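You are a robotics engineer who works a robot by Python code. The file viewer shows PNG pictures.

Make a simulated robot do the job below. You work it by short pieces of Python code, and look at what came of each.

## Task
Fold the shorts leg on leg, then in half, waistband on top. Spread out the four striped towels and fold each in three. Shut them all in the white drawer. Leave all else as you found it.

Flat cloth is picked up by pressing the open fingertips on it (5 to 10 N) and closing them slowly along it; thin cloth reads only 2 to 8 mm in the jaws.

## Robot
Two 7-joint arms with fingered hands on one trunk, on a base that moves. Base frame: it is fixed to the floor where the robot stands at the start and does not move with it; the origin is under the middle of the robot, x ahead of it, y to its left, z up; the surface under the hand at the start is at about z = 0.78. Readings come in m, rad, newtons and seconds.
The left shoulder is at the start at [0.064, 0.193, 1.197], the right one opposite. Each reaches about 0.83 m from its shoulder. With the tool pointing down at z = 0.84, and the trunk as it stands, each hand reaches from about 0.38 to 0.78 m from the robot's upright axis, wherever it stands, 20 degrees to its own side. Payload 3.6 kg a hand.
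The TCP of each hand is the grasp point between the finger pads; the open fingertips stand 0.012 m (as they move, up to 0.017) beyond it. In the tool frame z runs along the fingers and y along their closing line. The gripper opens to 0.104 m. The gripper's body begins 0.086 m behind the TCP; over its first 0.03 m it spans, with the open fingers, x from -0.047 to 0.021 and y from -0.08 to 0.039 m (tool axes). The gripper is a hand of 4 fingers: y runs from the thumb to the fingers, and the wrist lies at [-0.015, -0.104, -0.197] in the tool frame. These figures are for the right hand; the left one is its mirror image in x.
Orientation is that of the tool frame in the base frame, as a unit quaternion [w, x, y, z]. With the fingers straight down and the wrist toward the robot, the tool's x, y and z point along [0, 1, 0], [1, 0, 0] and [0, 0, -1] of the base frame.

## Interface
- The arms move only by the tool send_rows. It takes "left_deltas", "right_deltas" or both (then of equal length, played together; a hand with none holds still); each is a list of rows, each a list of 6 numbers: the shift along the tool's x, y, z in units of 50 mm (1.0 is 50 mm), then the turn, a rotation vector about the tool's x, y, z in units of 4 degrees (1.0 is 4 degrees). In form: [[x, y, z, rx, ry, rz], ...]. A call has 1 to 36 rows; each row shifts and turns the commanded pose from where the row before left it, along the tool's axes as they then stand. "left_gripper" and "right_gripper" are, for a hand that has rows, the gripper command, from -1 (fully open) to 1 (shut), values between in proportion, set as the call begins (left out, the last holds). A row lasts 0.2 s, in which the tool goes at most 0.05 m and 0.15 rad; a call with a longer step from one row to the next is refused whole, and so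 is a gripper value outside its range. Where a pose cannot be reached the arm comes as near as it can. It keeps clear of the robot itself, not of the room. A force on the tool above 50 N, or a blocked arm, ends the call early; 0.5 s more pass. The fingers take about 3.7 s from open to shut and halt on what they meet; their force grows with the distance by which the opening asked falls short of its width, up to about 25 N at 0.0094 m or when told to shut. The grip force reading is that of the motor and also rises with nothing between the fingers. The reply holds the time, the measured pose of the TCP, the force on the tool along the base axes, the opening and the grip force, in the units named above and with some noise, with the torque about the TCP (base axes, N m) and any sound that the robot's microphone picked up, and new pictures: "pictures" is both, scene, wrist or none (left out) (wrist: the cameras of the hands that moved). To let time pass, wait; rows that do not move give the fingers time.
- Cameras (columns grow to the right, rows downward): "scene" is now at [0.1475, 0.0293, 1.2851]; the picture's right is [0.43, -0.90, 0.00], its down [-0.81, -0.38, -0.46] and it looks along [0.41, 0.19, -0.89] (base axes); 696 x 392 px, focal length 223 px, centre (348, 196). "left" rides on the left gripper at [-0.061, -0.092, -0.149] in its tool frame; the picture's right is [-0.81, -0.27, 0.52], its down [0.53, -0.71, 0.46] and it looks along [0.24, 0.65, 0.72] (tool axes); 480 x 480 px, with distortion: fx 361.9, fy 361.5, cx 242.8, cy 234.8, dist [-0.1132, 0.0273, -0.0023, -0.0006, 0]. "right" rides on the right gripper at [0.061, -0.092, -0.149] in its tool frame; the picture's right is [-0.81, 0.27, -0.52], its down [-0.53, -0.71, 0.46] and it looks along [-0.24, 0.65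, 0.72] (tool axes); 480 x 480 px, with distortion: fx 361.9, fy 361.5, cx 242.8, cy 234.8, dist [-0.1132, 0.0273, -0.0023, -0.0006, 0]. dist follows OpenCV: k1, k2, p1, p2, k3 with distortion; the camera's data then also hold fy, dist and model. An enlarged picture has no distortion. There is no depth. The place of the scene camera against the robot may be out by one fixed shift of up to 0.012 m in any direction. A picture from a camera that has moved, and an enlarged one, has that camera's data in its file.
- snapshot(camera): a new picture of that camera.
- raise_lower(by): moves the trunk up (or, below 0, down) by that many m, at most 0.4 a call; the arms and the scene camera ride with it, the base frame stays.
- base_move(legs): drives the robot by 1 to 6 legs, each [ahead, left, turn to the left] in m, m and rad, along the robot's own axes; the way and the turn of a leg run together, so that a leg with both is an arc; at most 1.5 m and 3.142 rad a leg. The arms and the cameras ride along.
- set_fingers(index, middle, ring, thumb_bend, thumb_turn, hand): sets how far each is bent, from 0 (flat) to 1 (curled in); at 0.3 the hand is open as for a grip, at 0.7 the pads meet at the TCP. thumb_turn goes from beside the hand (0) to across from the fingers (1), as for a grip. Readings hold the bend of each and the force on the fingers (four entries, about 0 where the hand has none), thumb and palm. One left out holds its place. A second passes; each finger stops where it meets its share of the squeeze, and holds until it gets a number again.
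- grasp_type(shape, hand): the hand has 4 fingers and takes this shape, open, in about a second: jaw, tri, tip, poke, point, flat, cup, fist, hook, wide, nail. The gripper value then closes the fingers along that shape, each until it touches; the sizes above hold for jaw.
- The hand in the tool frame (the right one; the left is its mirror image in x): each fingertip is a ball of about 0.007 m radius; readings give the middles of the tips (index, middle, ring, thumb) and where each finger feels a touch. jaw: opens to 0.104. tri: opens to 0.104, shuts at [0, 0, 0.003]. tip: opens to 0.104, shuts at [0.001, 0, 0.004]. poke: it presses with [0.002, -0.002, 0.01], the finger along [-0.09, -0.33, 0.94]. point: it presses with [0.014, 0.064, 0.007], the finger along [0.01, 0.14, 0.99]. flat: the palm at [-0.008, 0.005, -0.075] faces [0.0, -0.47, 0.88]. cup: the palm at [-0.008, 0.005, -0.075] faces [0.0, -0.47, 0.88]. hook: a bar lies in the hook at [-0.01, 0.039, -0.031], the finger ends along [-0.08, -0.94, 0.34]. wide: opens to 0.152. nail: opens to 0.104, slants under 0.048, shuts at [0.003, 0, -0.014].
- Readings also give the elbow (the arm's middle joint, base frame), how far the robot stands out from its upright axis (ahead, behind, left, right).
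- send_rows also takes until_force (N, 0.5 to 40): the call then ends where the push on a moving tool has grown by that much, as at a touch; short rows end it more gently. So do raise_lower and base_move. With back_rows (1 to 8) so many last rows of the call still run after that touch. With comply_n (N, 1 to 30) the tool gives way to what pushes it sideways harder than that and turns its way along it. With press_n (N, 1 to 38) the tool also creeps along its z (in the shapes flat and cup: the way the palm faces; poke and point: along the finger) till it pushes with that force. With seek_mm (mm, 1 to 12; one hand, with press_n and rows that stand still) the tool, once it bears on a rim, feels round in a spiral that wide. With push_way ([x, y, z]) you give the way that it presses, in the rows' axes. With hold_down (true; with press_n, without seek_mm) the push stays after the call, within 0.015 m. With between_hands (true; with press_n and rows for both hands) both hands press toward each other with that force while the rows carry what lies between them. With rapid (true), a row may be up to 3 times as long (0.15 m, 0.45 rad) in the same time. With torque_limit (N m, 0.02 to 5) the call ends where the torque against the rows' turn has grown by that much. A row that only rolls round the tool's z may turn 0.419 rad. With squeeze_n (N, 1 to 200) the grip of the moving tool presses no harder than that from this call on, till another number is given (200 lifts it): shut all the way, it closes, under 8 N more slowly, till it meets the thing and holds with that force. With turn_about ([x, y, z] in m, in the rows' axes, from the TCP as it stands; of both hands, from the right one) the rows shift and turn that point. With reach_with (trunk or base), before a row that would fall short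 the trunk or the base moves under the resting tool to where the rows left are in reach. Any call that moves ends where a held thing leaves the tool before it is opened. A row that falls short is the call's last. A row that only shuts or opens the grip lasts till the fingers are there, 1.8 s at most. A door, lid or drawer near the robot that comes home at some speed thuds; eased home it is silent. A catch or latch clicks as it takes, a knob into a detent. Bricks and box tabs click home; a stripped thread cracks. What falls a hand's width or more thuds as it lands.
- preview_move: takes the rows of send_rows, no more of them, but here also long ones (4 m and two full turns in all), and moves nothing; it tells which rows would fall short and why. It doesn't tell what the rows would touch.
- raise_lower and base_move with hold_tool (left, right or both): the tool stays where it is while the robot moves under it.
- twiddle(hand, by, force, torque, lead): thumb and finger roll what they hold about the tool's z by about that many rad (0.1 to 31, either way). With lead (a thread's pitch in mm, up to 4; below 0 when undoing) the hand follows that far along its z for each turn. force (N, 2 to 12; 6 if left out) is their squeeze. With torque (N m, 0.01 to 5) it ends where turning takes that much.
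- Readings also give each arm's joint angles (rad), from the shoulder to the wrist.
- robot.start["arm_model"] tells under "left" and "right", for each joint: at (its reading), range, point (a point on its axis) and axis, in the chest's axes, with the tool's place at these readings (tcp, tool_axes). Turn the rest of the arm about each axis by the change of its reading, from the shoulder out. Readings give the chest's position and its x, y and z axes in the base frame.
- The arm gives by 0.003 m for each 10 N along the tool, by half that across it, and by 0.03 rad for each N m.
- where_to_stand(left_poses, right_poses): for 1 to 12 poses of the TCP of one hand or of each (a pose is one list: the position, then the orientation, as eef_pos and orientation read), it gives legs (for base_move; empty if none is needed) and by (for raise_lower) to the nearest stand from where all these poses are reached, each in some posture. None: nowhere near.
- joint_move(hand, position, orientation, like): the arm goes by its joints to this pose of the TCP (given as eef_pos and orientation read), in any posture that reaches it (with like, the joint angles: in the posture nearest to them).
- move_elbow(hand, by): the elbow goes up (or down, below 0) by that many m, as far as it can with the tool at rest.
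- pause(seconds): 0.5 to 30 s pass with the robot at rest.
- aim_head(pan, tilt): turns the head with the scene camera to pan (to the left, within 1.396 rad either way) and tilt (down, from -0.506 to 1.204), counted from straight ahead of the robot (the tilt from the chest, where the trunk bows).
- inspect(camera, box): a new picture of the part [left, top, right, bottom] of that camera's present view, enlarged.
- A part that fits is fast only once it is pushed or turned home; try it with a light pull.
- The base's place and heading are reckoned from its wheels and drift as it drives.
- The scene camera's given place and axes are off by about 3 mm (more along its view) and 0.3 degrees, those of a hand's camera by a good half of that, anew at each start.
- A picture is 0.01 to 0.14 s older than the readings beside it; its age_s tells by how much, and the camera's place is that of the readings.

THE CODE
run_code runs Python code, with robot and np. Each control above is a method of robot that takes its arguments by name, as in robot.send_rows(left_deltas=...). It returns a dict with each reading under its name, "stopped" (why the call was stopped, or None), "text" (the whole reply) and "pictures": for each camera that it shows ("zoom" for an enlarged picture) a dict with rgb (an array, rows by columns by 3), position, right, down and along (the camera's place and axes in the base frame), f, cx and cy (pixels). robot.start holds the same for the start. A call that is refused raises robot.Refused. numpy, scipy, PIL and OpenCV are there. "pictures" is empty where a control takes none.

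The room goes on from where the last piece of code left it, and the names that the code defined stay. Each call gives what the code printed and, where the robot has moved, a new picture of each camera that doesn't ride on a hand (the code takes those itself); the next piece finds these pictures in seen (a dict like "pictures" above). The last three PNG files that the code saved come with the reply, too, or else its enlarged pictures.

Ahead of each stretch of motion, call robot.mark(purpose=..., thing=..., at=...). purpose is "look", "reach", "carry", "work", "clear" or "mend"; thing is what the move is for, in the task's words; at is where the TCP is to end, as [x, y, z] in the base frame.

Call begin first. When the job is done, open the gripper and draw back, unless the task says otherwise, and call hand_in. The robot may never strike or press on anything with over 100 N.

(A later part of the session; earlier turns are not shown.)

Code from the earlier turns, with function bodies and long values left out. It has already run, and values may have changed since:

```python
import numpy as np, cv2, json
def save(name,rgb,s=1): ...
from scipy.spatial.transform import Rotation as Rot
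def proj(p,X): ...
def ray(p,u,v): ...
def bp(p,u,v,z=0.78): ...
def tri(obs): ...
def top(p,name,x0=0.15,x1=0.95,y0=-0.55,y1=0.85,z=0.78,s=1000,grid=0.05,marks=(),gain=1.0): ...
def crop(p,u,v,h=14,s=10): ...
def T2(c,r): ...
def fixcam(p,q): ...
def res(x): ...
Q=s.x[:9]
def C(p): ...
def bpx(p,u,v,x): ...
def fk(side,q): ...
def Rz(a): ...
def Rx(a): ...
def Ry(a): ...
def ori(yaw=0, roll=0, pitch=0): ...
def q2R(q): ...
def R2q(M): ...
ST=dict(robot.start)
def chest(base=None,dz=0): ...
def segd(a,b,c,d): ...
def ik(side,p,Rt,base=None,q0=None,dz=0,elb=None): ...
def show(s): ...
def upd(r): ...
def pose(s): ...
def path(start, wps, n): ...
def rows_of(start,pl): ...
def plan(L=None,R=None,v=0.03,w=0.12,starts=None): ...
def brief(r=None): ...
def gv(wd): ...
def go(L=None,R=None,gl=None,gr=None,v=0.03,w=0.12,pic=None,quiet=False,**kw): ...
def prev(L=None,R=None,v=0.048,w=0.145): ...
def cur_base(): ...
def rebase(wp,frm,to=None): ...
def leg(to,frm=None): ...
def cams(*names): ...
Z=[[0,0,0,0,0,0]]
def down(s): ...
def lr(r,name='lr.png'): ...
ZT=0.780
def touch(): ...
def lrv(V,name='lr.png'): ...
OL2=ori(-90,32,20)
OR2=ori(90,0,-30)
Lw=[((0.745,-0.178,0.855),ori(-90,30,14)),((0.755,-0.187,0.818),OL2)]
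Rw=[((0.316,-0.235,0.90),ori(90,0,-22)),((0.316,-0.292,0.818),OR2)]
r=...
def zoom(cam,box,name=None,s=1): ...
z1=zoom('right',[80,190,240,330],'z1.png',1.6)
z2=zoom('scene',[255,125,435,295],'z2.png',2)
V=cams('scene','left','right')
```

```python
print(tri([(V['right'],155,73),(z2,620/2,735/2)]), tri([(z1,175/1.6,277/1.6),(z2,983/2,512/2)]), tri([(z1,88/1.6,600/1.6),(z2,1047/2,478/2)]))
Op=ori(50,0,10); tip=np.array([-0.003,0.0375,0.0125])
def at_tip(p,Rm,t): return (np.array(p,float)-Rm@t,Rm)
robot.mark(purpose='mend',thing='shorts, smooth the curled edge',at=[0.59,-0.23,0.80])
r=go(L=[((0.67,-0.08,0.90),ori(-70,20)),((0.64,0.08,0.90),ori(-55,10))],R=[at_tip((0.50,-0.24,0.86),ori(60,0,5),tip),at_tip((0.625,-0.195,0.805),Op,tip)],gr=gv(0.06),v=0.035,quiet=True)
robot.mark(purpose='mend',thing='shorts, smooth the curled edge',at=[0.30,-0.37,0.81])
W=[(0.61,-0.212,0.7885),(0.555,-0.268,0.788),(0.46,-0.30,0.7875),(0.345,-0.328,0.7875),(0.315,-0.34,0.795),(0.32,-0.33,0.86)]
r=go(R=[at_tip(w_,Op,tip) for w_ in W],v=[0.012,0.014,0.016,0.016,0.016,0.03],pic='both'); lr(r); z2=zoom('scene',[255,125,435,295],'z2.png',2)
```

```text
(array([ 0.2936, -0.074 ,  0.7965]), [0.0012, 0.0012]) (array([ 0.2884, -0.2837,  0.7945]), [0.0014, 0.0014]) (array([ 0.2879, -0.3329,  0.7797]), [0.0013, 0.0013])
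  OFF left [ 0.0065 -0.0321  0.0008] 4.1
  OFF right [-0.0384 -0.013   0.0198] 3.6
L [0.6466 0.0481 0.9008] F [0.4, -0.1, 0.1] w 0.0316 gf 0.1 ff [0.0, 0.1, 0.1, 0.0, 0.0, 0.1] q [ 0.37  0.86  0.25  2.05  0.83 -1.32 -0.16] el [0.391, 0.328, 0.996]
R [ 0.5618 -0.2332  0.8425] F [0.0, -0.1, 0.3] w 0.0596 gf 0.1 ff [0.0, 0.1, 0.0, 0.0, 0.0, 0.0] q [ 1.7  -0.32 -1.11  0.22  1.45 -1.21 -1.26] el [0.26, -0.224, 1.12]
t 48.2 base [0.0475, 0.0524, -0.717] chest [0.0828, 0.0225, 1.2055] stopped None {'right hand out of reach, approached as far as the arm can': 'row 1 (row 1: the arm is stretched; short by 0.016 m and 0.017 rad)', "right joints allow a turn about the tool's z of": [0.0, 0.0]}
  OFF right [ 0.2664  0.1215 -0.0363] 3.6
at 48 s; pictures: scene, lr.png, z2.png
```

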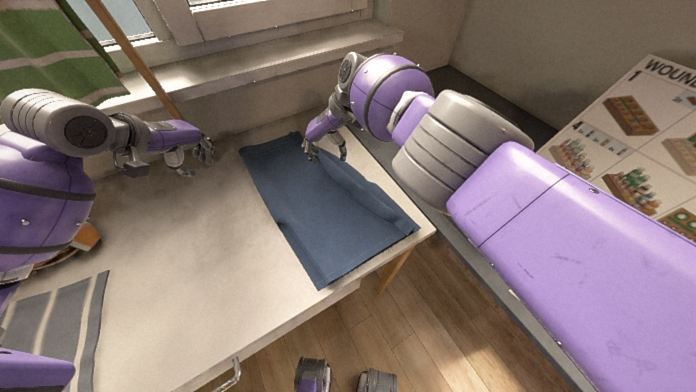

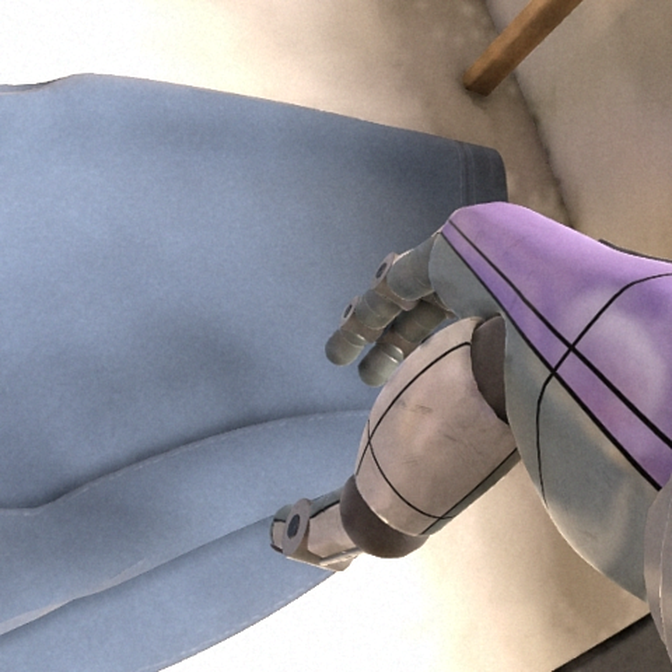

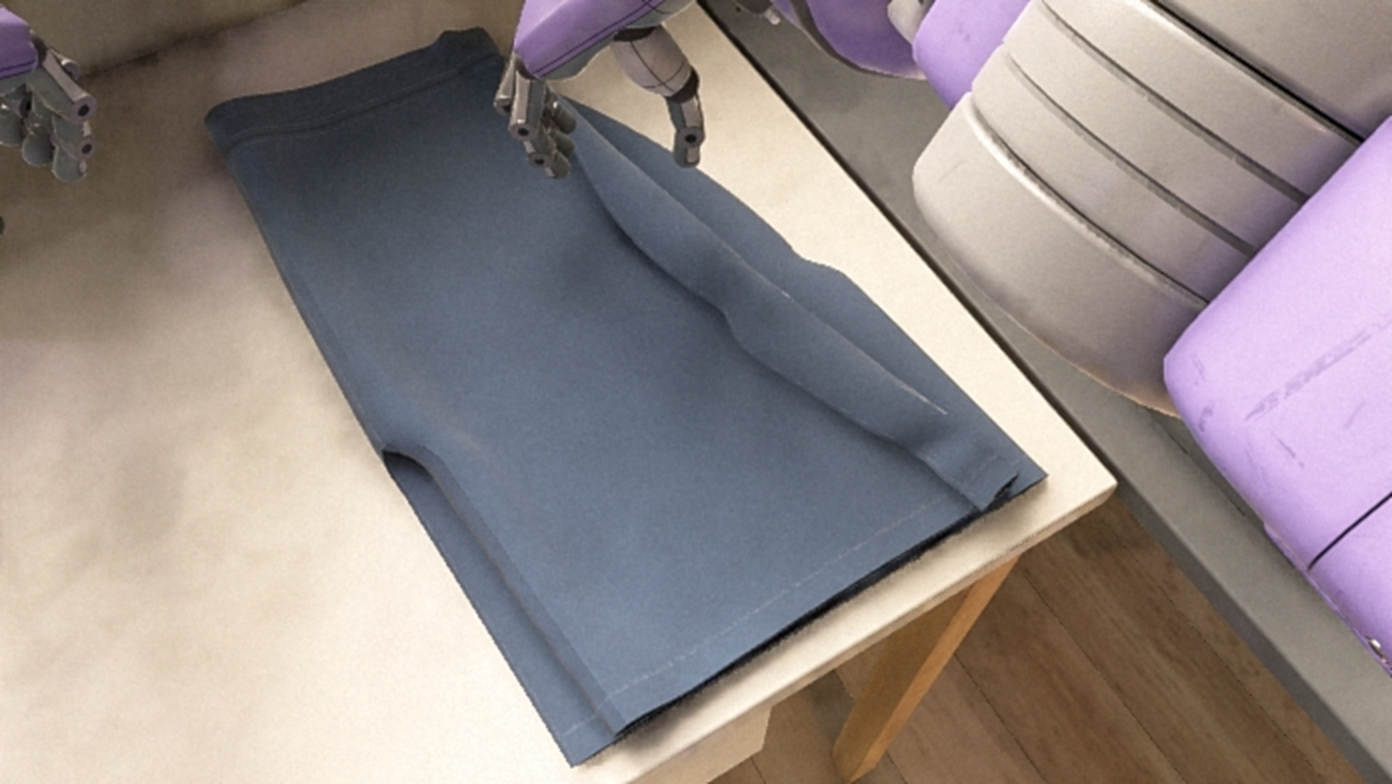

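```python
class Short(Exception): pass
def go(L=None,R=None,gl=None,gr=None,v=0.03,w=0.12,pic=None,quiet=False,check=True,**kw):
    rows=plan(L,R,v,w); N=len(next(iter(rows.values()))); k=int(np.ceil(N/36)); sz=int(np.ceil(N/k))
    for i in range(0,N,sz):
        a={s+'_deltas':x[i:i+sz] for s,x in rows.items()}
        if check:
            pr=robot.preview_move(**a)
            if 'every row is in reach' not in pr['text']: print(pr['text']); raise Short('preview, not moved (chunk at row %d)'%i)
        if i==0:
            if gl is not None: a['left_gripper']=gl
            if gr is not None: a['right_gripper']=gr
        if pic and i+sz>=N: a['pictures']=pic
        r=upd(robot.send_rows(**a,**kw))
        if any('out of reach' in k_ for k_ in r): brief(r); raise Short('fell short')
        if r['stopped']: break
    if not quiet or r['stopped']: brief(r)
    if r['stopped'] and 'until_force' not in kw: raise Short(r['stopped'])
    for s,x in(('left',L),('right',R)):
        if x is not None:
            p_,R_=pose(s); e=p_-x[-1][0]; a=np.degrees(Rot.from_matrix(R_.T@x[-1][1]).magnitude())
            if np.linalg.norm(e)>0.004 or a>2: print('  OFF',s,e,round(a,1))
    return r
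B2=(0.08,-0.03,0)
print(show(ik('left',*pose('left'),B2)),'|',show(ik('right',*pose('right'),B2)))
for y,yaw,s in((-0.075,-25,'left'),(-0.2,25,'right')): print(show(ik(s,(0.755,y,0.795),ori(yaw),B2)))
robot.mark(purpose='mend',thing='shorts, smooth the curled edge',at=[0.59,-0.23,0.80])
r=upd(robot.base_move(legs=[leg(B2)],hold_tool='both')); brief(r)
V=cams('scene','left','right'); lrv(V); top(V['scene'],'t.png',z=ZT+0.008,y1=0.45,s=1100)
```

```text
err 0.000 q [ 1.14  0.42 -0.6   1.71  0.81 -1.36 -0.4 ] el [0.35 0.28 0.99] wr [0.57 0.12 1.1 ] | err 0.000 q [ 0.9   0.72 -0.44  1.8   1.06 -1.41 -0.42] el [ 0.27 -0.42  0.99] wr [ 0.53 -0.3   1.05]
err 0.000 q [ 1.37 -0.17 -0.52  0.62  0.31 -0.88  0.  ] el [0.4  0.1  1.03] wr [ 0.67 -0.02  0.99]
err 0.000 q [ 1.25  0.28 -0.47  0.93  0.7  -0.99 -0.3 ] el [ 0.38 -0.3   1.  ] wr [ 0.67 -0.26  0.99]
L [0.6459 0.0489 0.9008] F [0.4, 0.4, 0.0] w 0.0316 gf 0.0 ff [0.1, 0.0, 0.1, 0.1, 0.1, 0.0] q [ 1.11  0.39 -0.55  1.72  0.77 -1.39 -0.42] el [0.346, 0.268, 0.98]
R [ 0.5607 -0.2318  0.8427] F [0.1, 0.2, -0.1] w 0.0596 gf 0.0 ff [0.0, 0.1, 0.0, 0.1, 0.0, 0.0] q [ 1.24  0.97 -1.    1.8   1.27 -1.08 -0.25] el [0.293, -0.465, 1.069]
t 54.9 base [0.0783, -0.0272, -0.004] chest [0.1258, -0.0284, 1.2049] stopped None {}
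at 55 s; pictures: scene, lr.png, t.png
```

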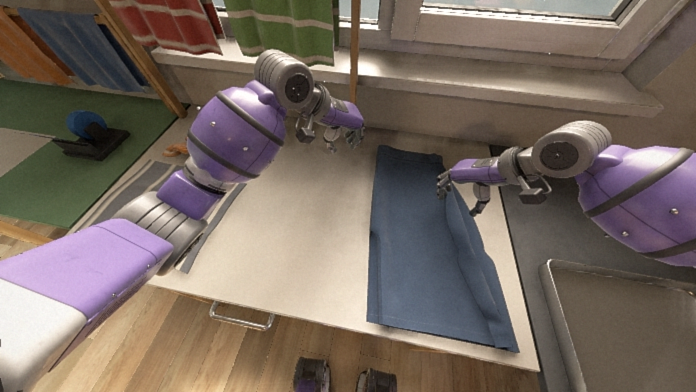

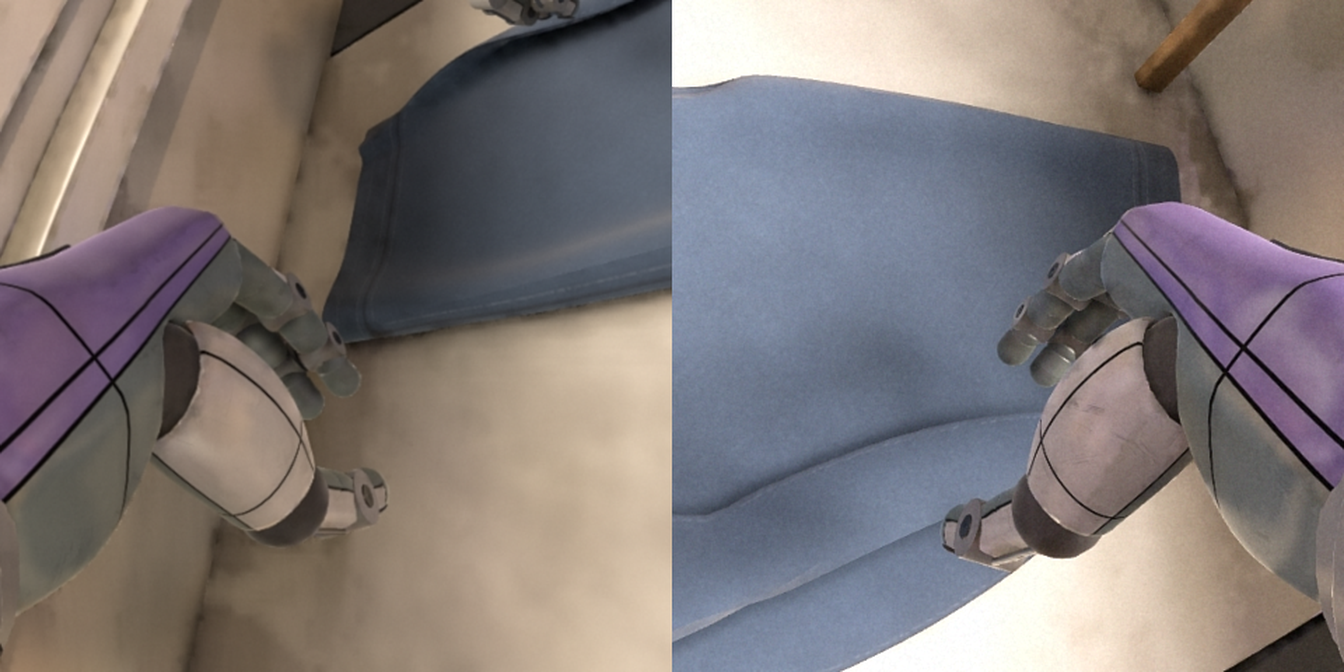

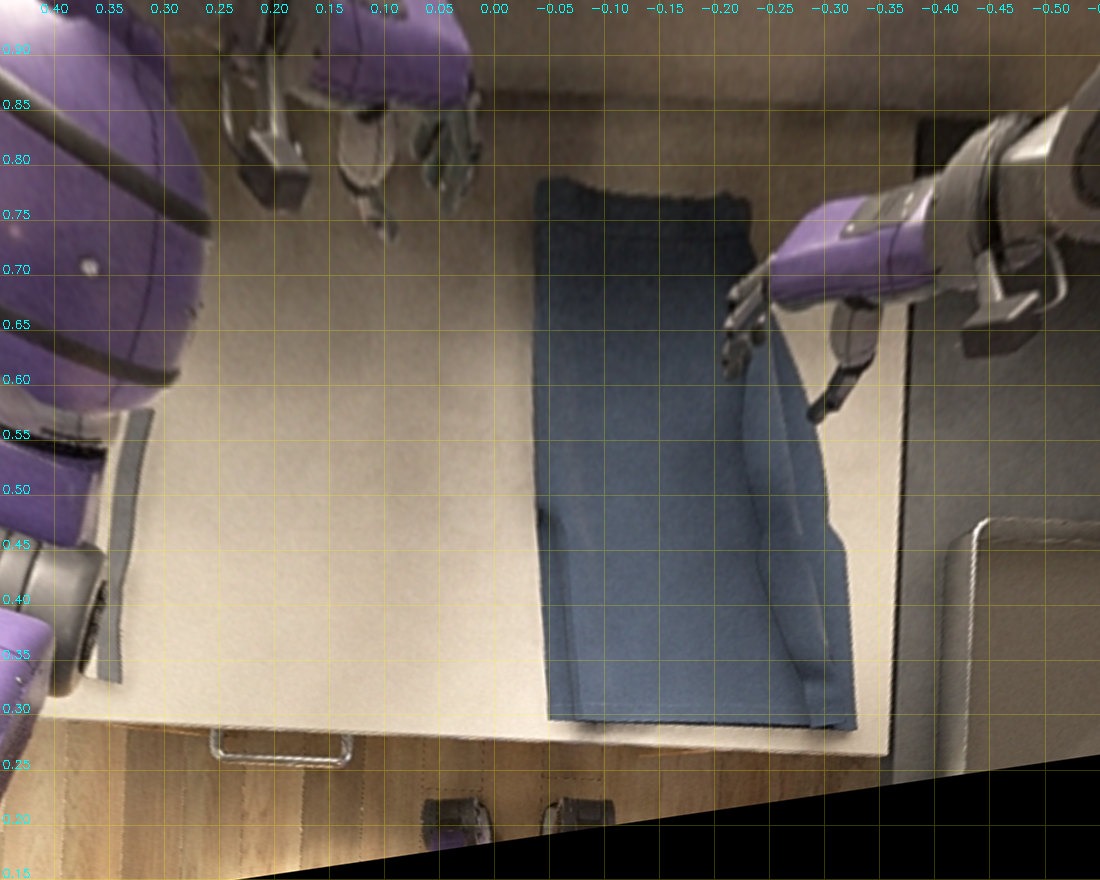

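```python
robot.mark(purpose='mend',thing='shorts, smooth the curled edge',at=[0.30,-0.37,0.81])
W=[(0.625,-0.198,0.802),(0.612,-0.212,0.789),(0.555,-0.268,0.7885),(0.46,-0.30,0.788),(0.345,-0.328,0.788),(0.315,-0.338,0.797),(0.35,-0.32,0.86)]
r=go(R=[at_tip(w_,Op,tip) for w_ in W],v=[0.025,0.012,0.014,0.016,0.016,0.016,0.03],pic='both'); lr(r); z2=zoom('scene',[340,130,560,370],'z2.png',2)
```

```text
L [0.6456 0.0487 0.901 ] F [0.3, 0.3, 0.1] w 0.0316 gf 0.1 ff [0.1, 0.0, 0.1, 0.0, 0.0, 0.0] q [ 1.12  0.39 -0.55  1.72  0.78 -1.39 -0.42] el [0.346, 0.269, 0.979]
R [ 0.3255 -0.3447  0.88  ] F [0.3, 0.2, 0.1] w 0.0596 gf 0.1 ff [0.0, 0.0, 0.1, 0.0, 0.0, 0.0] q [ 0.65  2.02 -1.01  2.45  1.48 -0.29 -0.34] el [0.135, -0.513, 1.31]
t 61.6 base [0.0783, -0.0273, -0.004] chest [0.1258, -0.0287, 1.2044] stopped None {"right joints allow a turn about the tool's z of": [0.0, 0.0]}
at 62 s; pictures: scene, lr.png, z2.png
```

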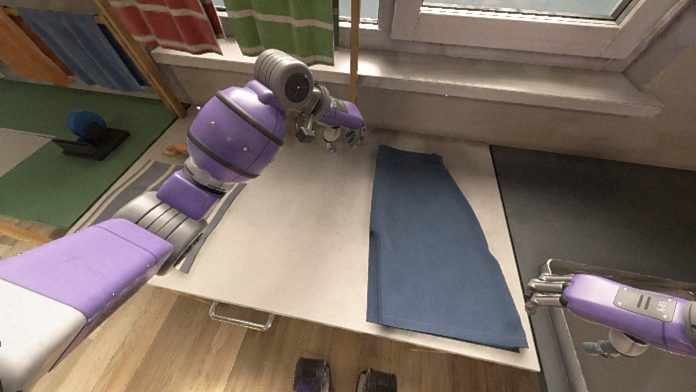

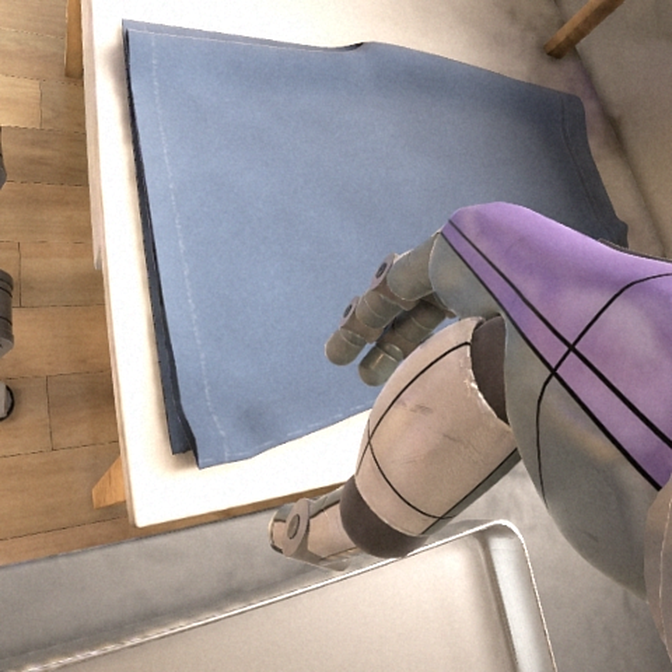

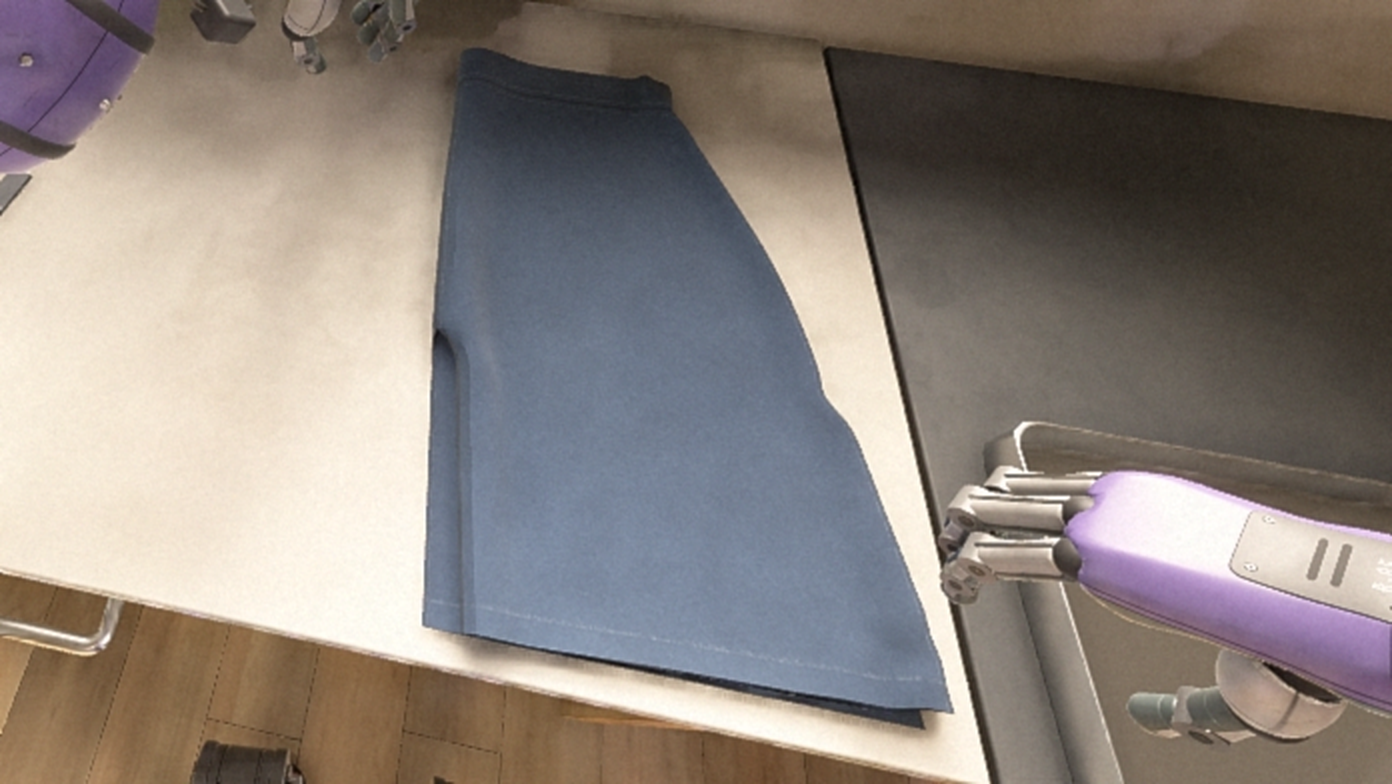

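```python
OL=ori(-22,0,0.7); OR=ori(22,0,0.7)
robot.mark(purpose='reach',thing='shorts, waistband',at=[0.76,-0.20,0.793])
r=go(L=[((0.70,0.0,0.885),ori(-40,5)),((0.755,-0.072,0.835),OL)],R=[((0.55,-0.27,0.885),ori(38,0,5)),((0.75,-0.198,0.835),OR)],gl=gv(0.048),gr=gv(0.048),v=0.038,pic='both'); lr(r)
V={k:C(p) for k,p in r['pictures'].items()}
a=top(V['left'],'t1.png',x0=0.6,x1=0.87,y0=-0.3,y1=0.05,z=ZT+0.01,s=2500,gain=1.4); b=top(V['right'],'t2.png',x0=0.6,x1=0.87,y0=-0.3,y1=0.05,z=ZT+0.01,s=2500,gain=1.4)
```

```text
L [ 0.755  -0.0716  0.8348] F [0.3, 0.2, 0.1] w 0.0472 gf 0.1 ff [0.1, 0.1, 0.1, 0.0, 0.0, 0.0] q [ 1.43 -0.07 -0.75  0.78  0.44 -1.    0.21] el [0.414, 0.121, 1.042]
R [ 0.7508 -0.1992  0.8342] F [0.1, -0.1, 0.1] w 0.0476 gf 0.2 ff [0.0, 0.0, 0.0, 0.1, 0.0, 0.0] q [ 1.36  0.44 -0.78  1.08  0.85 -1.01 -0.02] el [0.386, -0.335, 1.033]
t 65.3 base [0.0783, -0.0272, -0.004] chest [0.1258, -0.0284, 1.2049] stopped None {"left joints allow a turn about the tool's z of": [0.524, -0.698], "right joints allow a turn about the tool's z of": [1.396, -0.698]}
at 65 s; pictures: scene, lr.png, t1.png, t2.png
```

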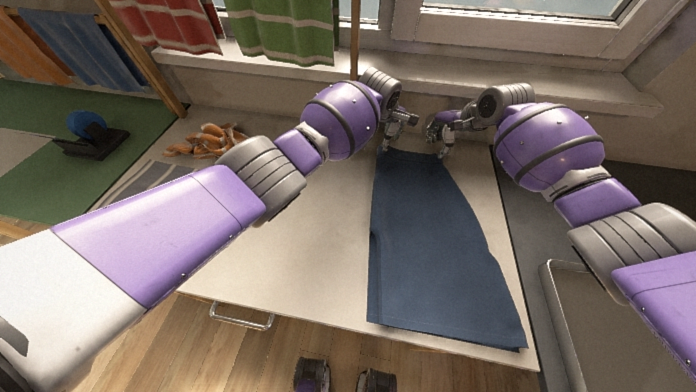

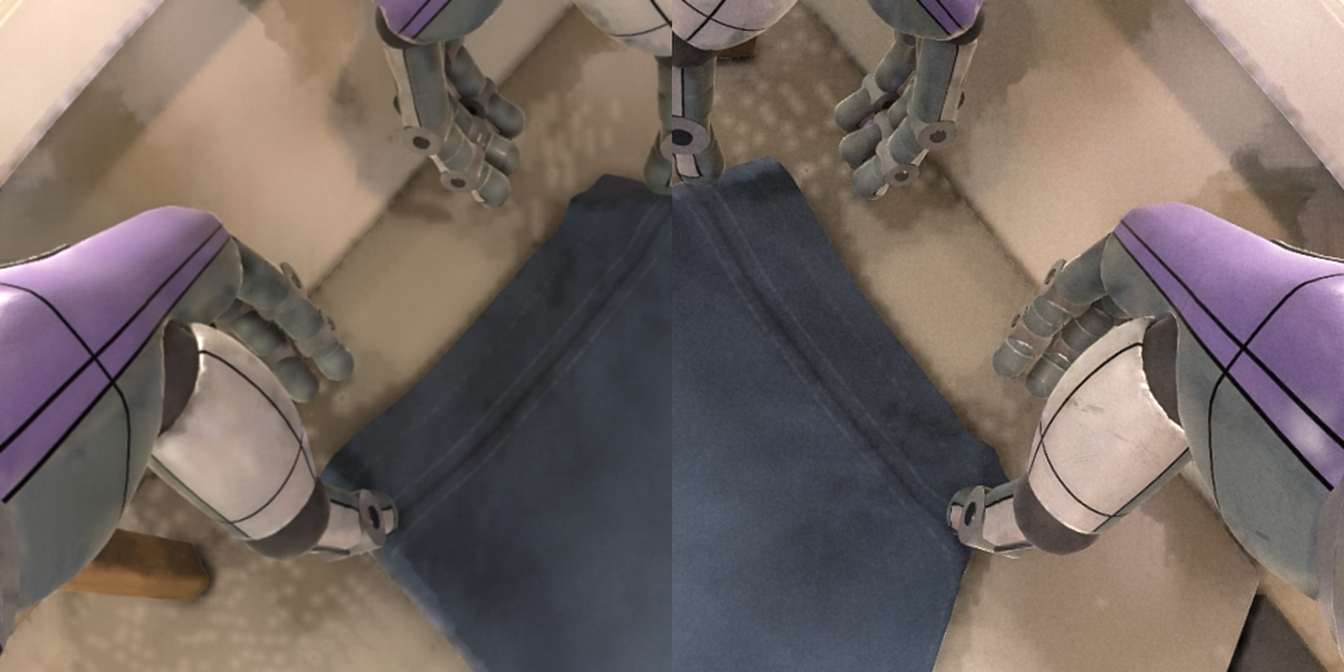

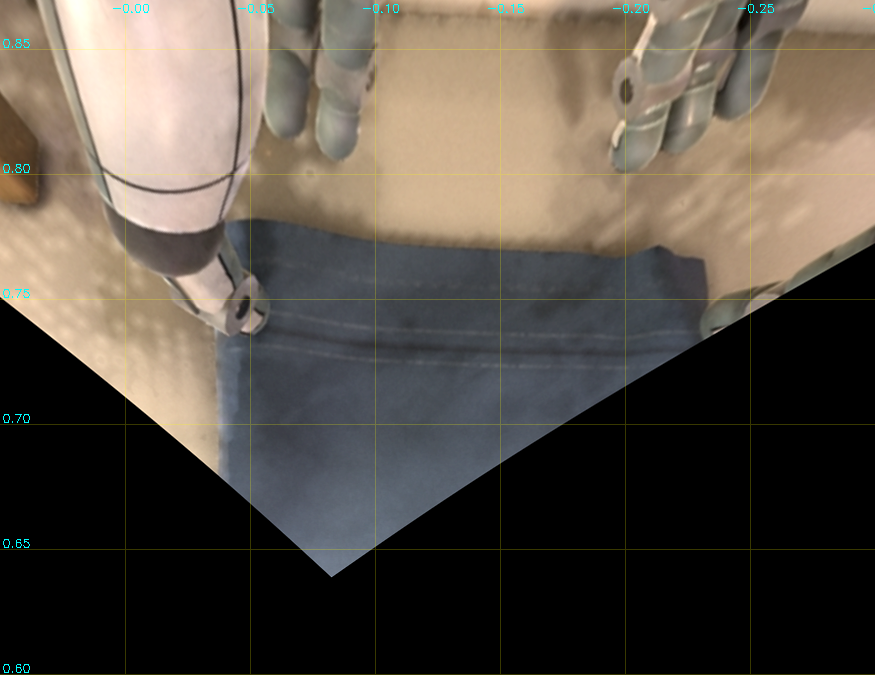

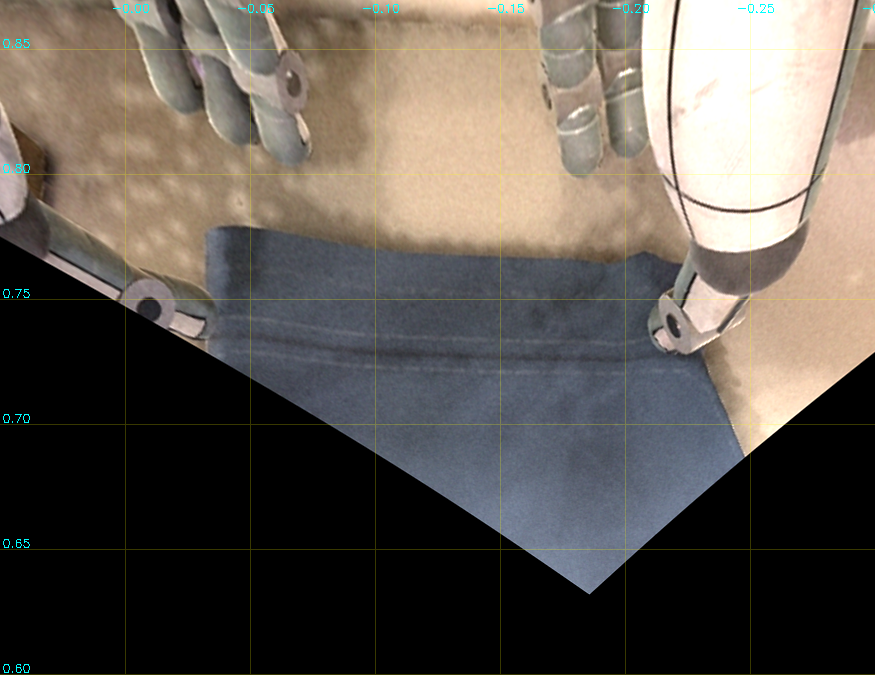

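```python
def pinch(L=None,R=None,n=7,pre=0.006,zc=None,npress=6,nclose=9,pic='wrist',v=0.015):
    a={}
    if L is not None: a['left_deltas']=Z
    if R is not None: a['right_deltas']=Z
    r=upd(robot.send_rows(**{k:x*npress for k,x in a.items()},press_n=n)); brief(r)
    g={k.replace('deltas','gripper'):1 for k in a}
    r=upd(robot.send_rows(**{k:x*nclose for k,x in a.items()},**g,press_n=n,pictures=pic)); brief(r); touch()
    return r
go(L=[((0.763,-0.078,0.80),OL)],R=[((0.755,-0.194,0.80),OR)],v=0.012,quiet=True)
robot.mark(purpose='work',thing='shorts, pinch the waistband',at=[0.755,-0.194,0.794])
r=pinch(L=1,R=1); lr(r)
```

```text
L [ 0.7633 -0.0782  0.7969] F [0.1, -0.5, 7.8] w 0.0472 gf 0.1 ff [0.0, 0.0, 0.0, 0.0, 0.1, 0.1] q [ 1.53 -0.18 -0.87  0.39  0.6  -0.76  0.14] el [0.42, 0.085, 1.071]
R [ 0.7554 -0.1936  0.7962] F [-0.3, 0.4, 7.5] w 0.0476 gf 0.0 ff [0.1, 0.0, 0.0, 0.0, 0.0, 0.0] q [ 1.34  0.38 -0.79  0.94  0.84 -0.9  -0.07] el [0.388, -0.316, 1.025]
t 68.3 base [0.0783, -0.0272, -0.004] chest [0.1245, -0.0282, 1.2049] stopped None {'left_mean force': [0.16, 0.12, 4.83], 'right_mean force': [-0.04, 0.07, 4.9], "left joints allow a turn about the tool's z of": [0.0, -0.349], "right joints allow a turn about the tool's z of": [1.047, -0.524]}
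L [ 0.7625 -0.0789  0.7963] F [-2.4, 0.6, 6.9] w 0.0 gf 24.7 ff [0.0, 0.0, 0.0, 0.0, 0.1, 0.0] q [ 1.53 -0.18 -0.87  0.4   0.6  -0.76  0.15] el [0.42, 0.086, 1.069]
R [ 0.7545 -0.1942  0.7957] F [-1.3, -0.5, 7.7] w 0.0 gf 25.2 ff [0.1, 0.0, 0.0, 0.0, 0.1, 0.0] q [ 1.33  0.38 -0.79  0.95  0.84 -0.9  -0.07] el [0.387, -0.318, 1.023]
t 72.3 base [0.0783, -0.0272, -0.004] chest [0.1242, -0.0282, 1.2048] stopped None {'left_mean force': [-2.03, 0.37, 6.95], 'right_mean force': [-1.48, -0.62, 6.98], "left joints allow a turn about the tool's z of": [0.0, -0.349], "right joints allow a turn about the tool's z of": [1.047, -0.524]}
left ff [0.0, 0.0, 0.0, 0.0, 0.1, 0.0] tips [[-0.0059, -0.0024, 0.0021], [0.0099, 0.0001, 0.0042], [0.0277, -0.0001, -0.0001], [-0.0008, -0.015, 0.0019]]
right ff [0.1, 0.0, 0.0, 0.0, 0.1, 0.0] tips [[0.0058, -0.002, 0.0027], [-0.0111, -0.0036, 0.0015], [-0.0265, 0.0004, 0.0015], [0.0012, -0.0169, 0.0015]]
at 72 s; pictures: scene, lr.png
```

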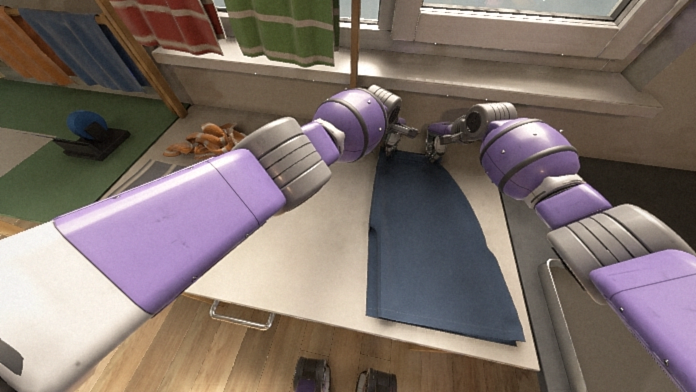

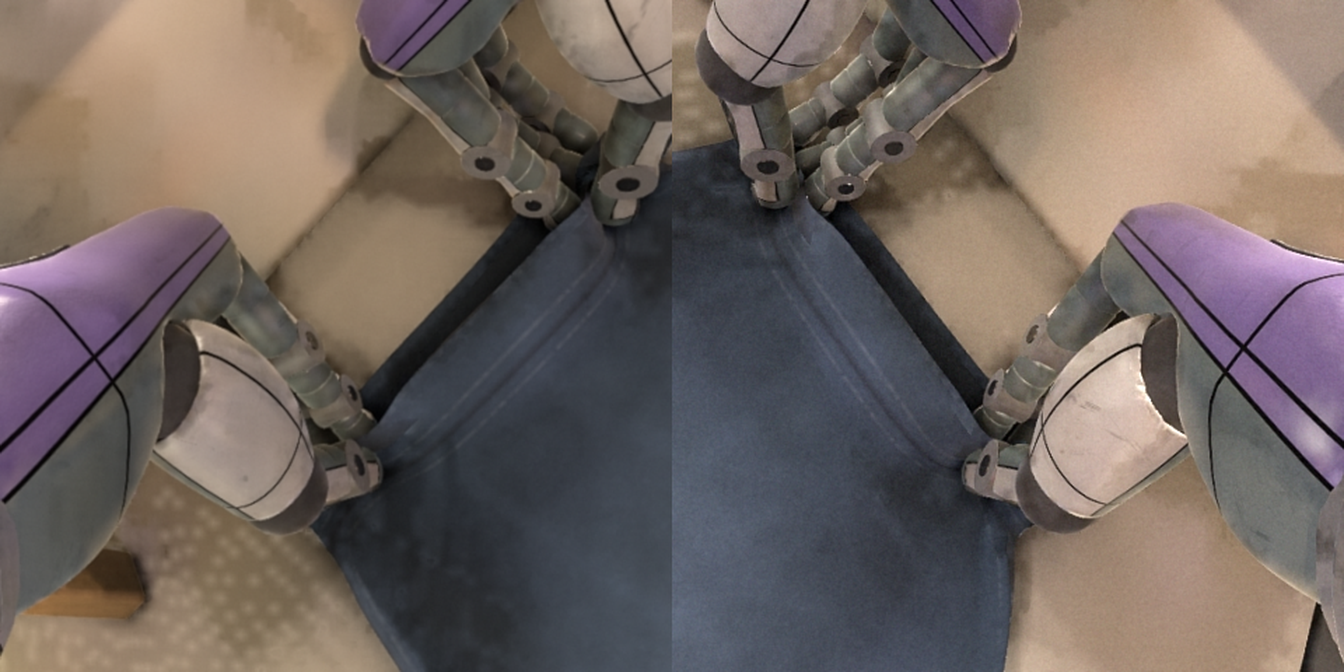

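```python
z1=zoom('left',[220,90,480,350],'z1.png',1.5)
robot.mark(purpose='work',thing='shorts, fold in half',at=[0.735,-0.192,0.84])
r=go(L=[((0.745,-0.078,0.84),OL)],R=[((0.737,-0.193,0.84),OR)],v=0.012,pic='both'); lr(r)
z2=zoom('scene',[340,100,500,220],'z2.png',2)
```

```text
L [ 0.7459 -0.077   0.8362] F [0.1, 0.0, -0.2] w 0.0 gf 24.3 ff [0.0, 0.1, 0.0, 0.1, 0.0, 0.0] q [ 1.47  0.   -0.97  0.87  0.57 -0.99  0.36] el [0.418, 0.141, 1.046]
R [ 0.7371 -0.193   0.8355] F [0.2, 0.5, -0.1] w 0.0 gf 24.8 ff [0.0, 0.1, 0.0, 0.1, 0.0, 0.0] q [ 1.31  0.46 -0.78  1.18  0.82 -1.03  0.04] el [0.376, -0.343, 1.026]
t 73.6 base [0.0783, -0.0272, -0.004] chest [0.1257, -0.0285, 1.2052] stopped None {"left joints allow a turn about the tool's z of": [0.524, -0.873], "right joints allow a turn about the tool's z of": [1.047, -0.698]}
  OFF left [ 0.0009  0.001  -0.0038] 0.5
  OFF right [ 0.0001  0.     -0.0045] 0.2
at 74 s; pictures: scene, z1.png, lr.png, z2.png
```

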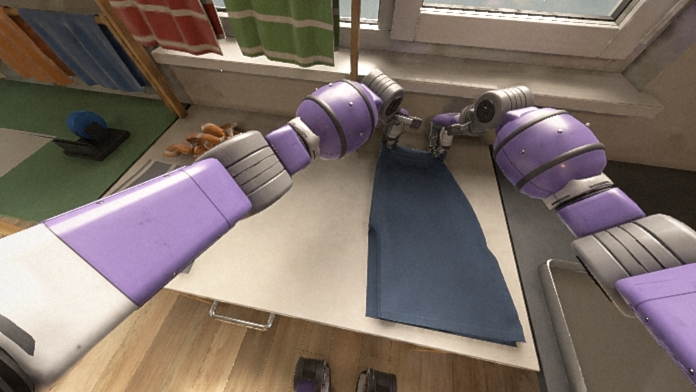

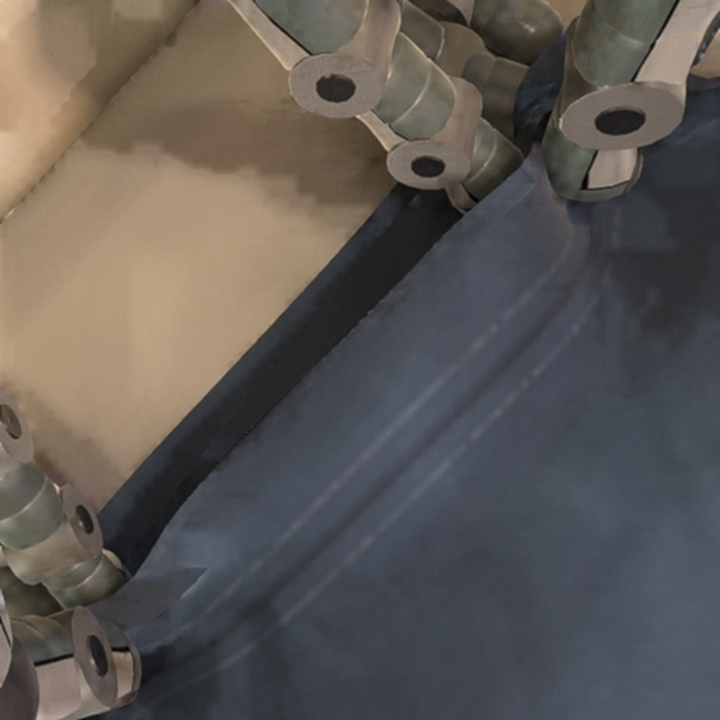

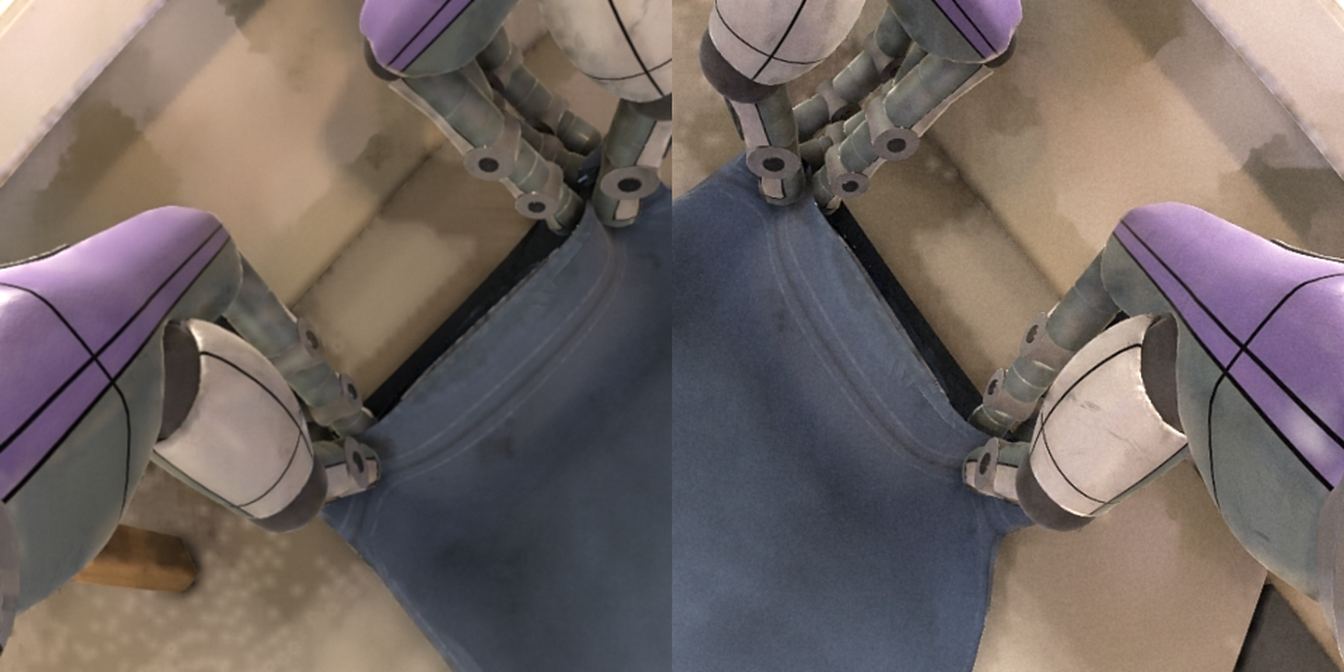

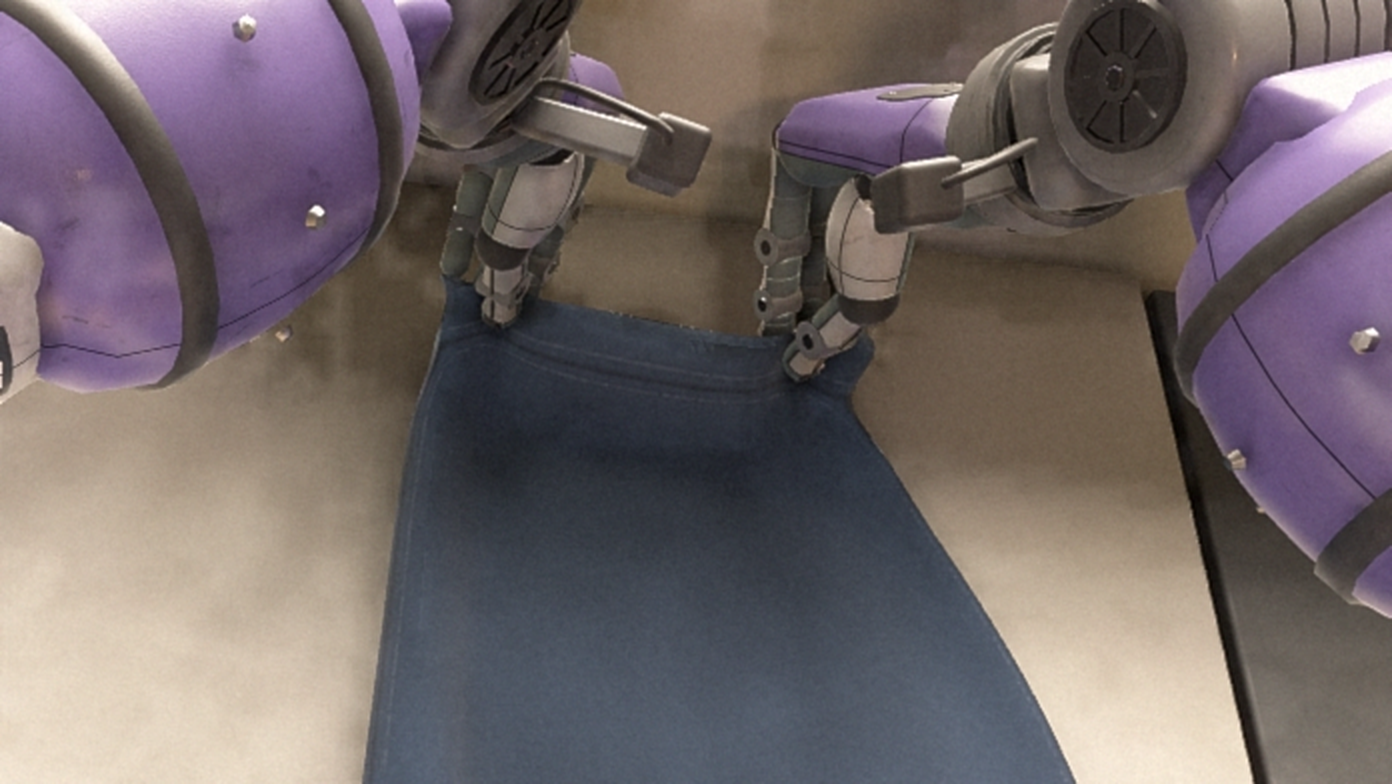

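```python
V={k:C(p) for k,p in r['pictures'].items()}
for z in (0.782,0.80,0.825): print(z,bp(V['left'],450/1.4,322/1.4,z),bp(V['right'],(900-672)/1.4,283/1.4,z))
z1=zoom('left',[220,90,480,350]); z3=zoom('right',[0,90,260,350]); save('z1.png',np.clip(np.hstack([z1['rgb'],z3['rgb']])*1.7,0,255).astype(np.uint8),1.4)
top(V['scene'],'t.png',z=ZT+0.008,y1=0.15,y0=-0.45,s=1300)
```

```text
0.782 [ 0.7787 -0.1413  0.782 ] [ 0.7822 -0.1113  0.782 ]
0.8 [ 0.7664 -0.1377  0.8   ] [ 0.7689 -0.1163  0.8   ]
0.825 [ 0.7494 -0.1328  0.825 ] [ 0.7505 -0.1233  0.825 ]
at 74 s; pictures: z1.png, t.png
```

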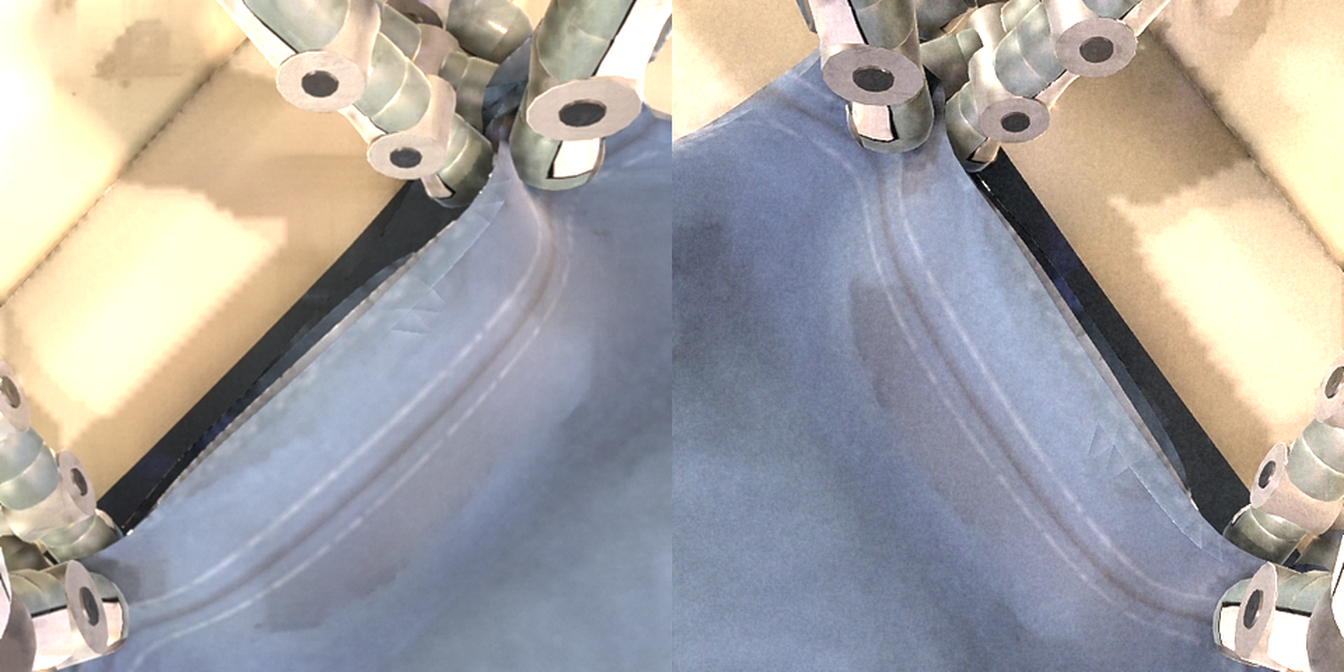

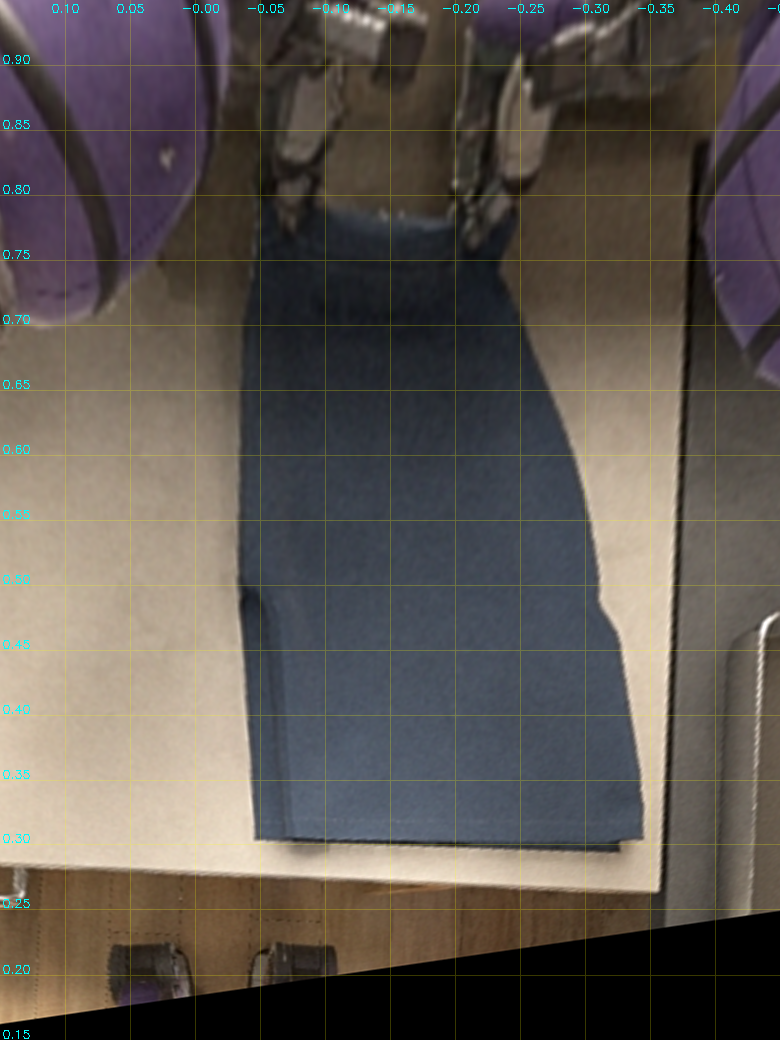

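```python
robot.mark(purpose='work',thing='shorts, fold in half',at=[0.63,-0.19,0.955])
r=go(L=[((0.70,-0.075,0.90),OL),((0.635,-0.071,0.955),OL)],R=[((0.692,-0.191,0.90),OR),((0.627,-0.187,0.955),OR)],v=0.02,pic='both'); lr(r)
z2=zoom('scene',[320,90,560,300],'z2.png',2)
```

```text
L [ 0.636  -0.0708  0.9547] F [0.2, 0.0, -0.5] w 0.0 gf 25.0 ff [0.0, 0.0, 0.1, 0.0, 0.0, 0.0] q [ 1.43  0.22 -0.94  1.68  0.58 -1.54  0.64] el [0.411, 0.209, 1.039]
R [ 0.6261 -0.1854  0.9556] F [0.0, 0.1, -0.5] w 0.0 gf 25.2 ff [0.0, 0.0, 0.0, 0.1, 0.1, 0.1] q [ 1.25  0.72 -0.67  1.9   0.85 -1.44  0.39] el [0.336, -0.413, 1.041]
t 76.4 base [0.0783, -0.0272, -0.004] chest [0.1259, -0.0284, 1.2049] stopped None {"left joints allow a turn about the tool's z of": [1.92, -0.873], "right joints allow a turn about the tool's z of": [0.873, -3.142]}
at 77 s; pictures: scene, lr.png, z2.png
```

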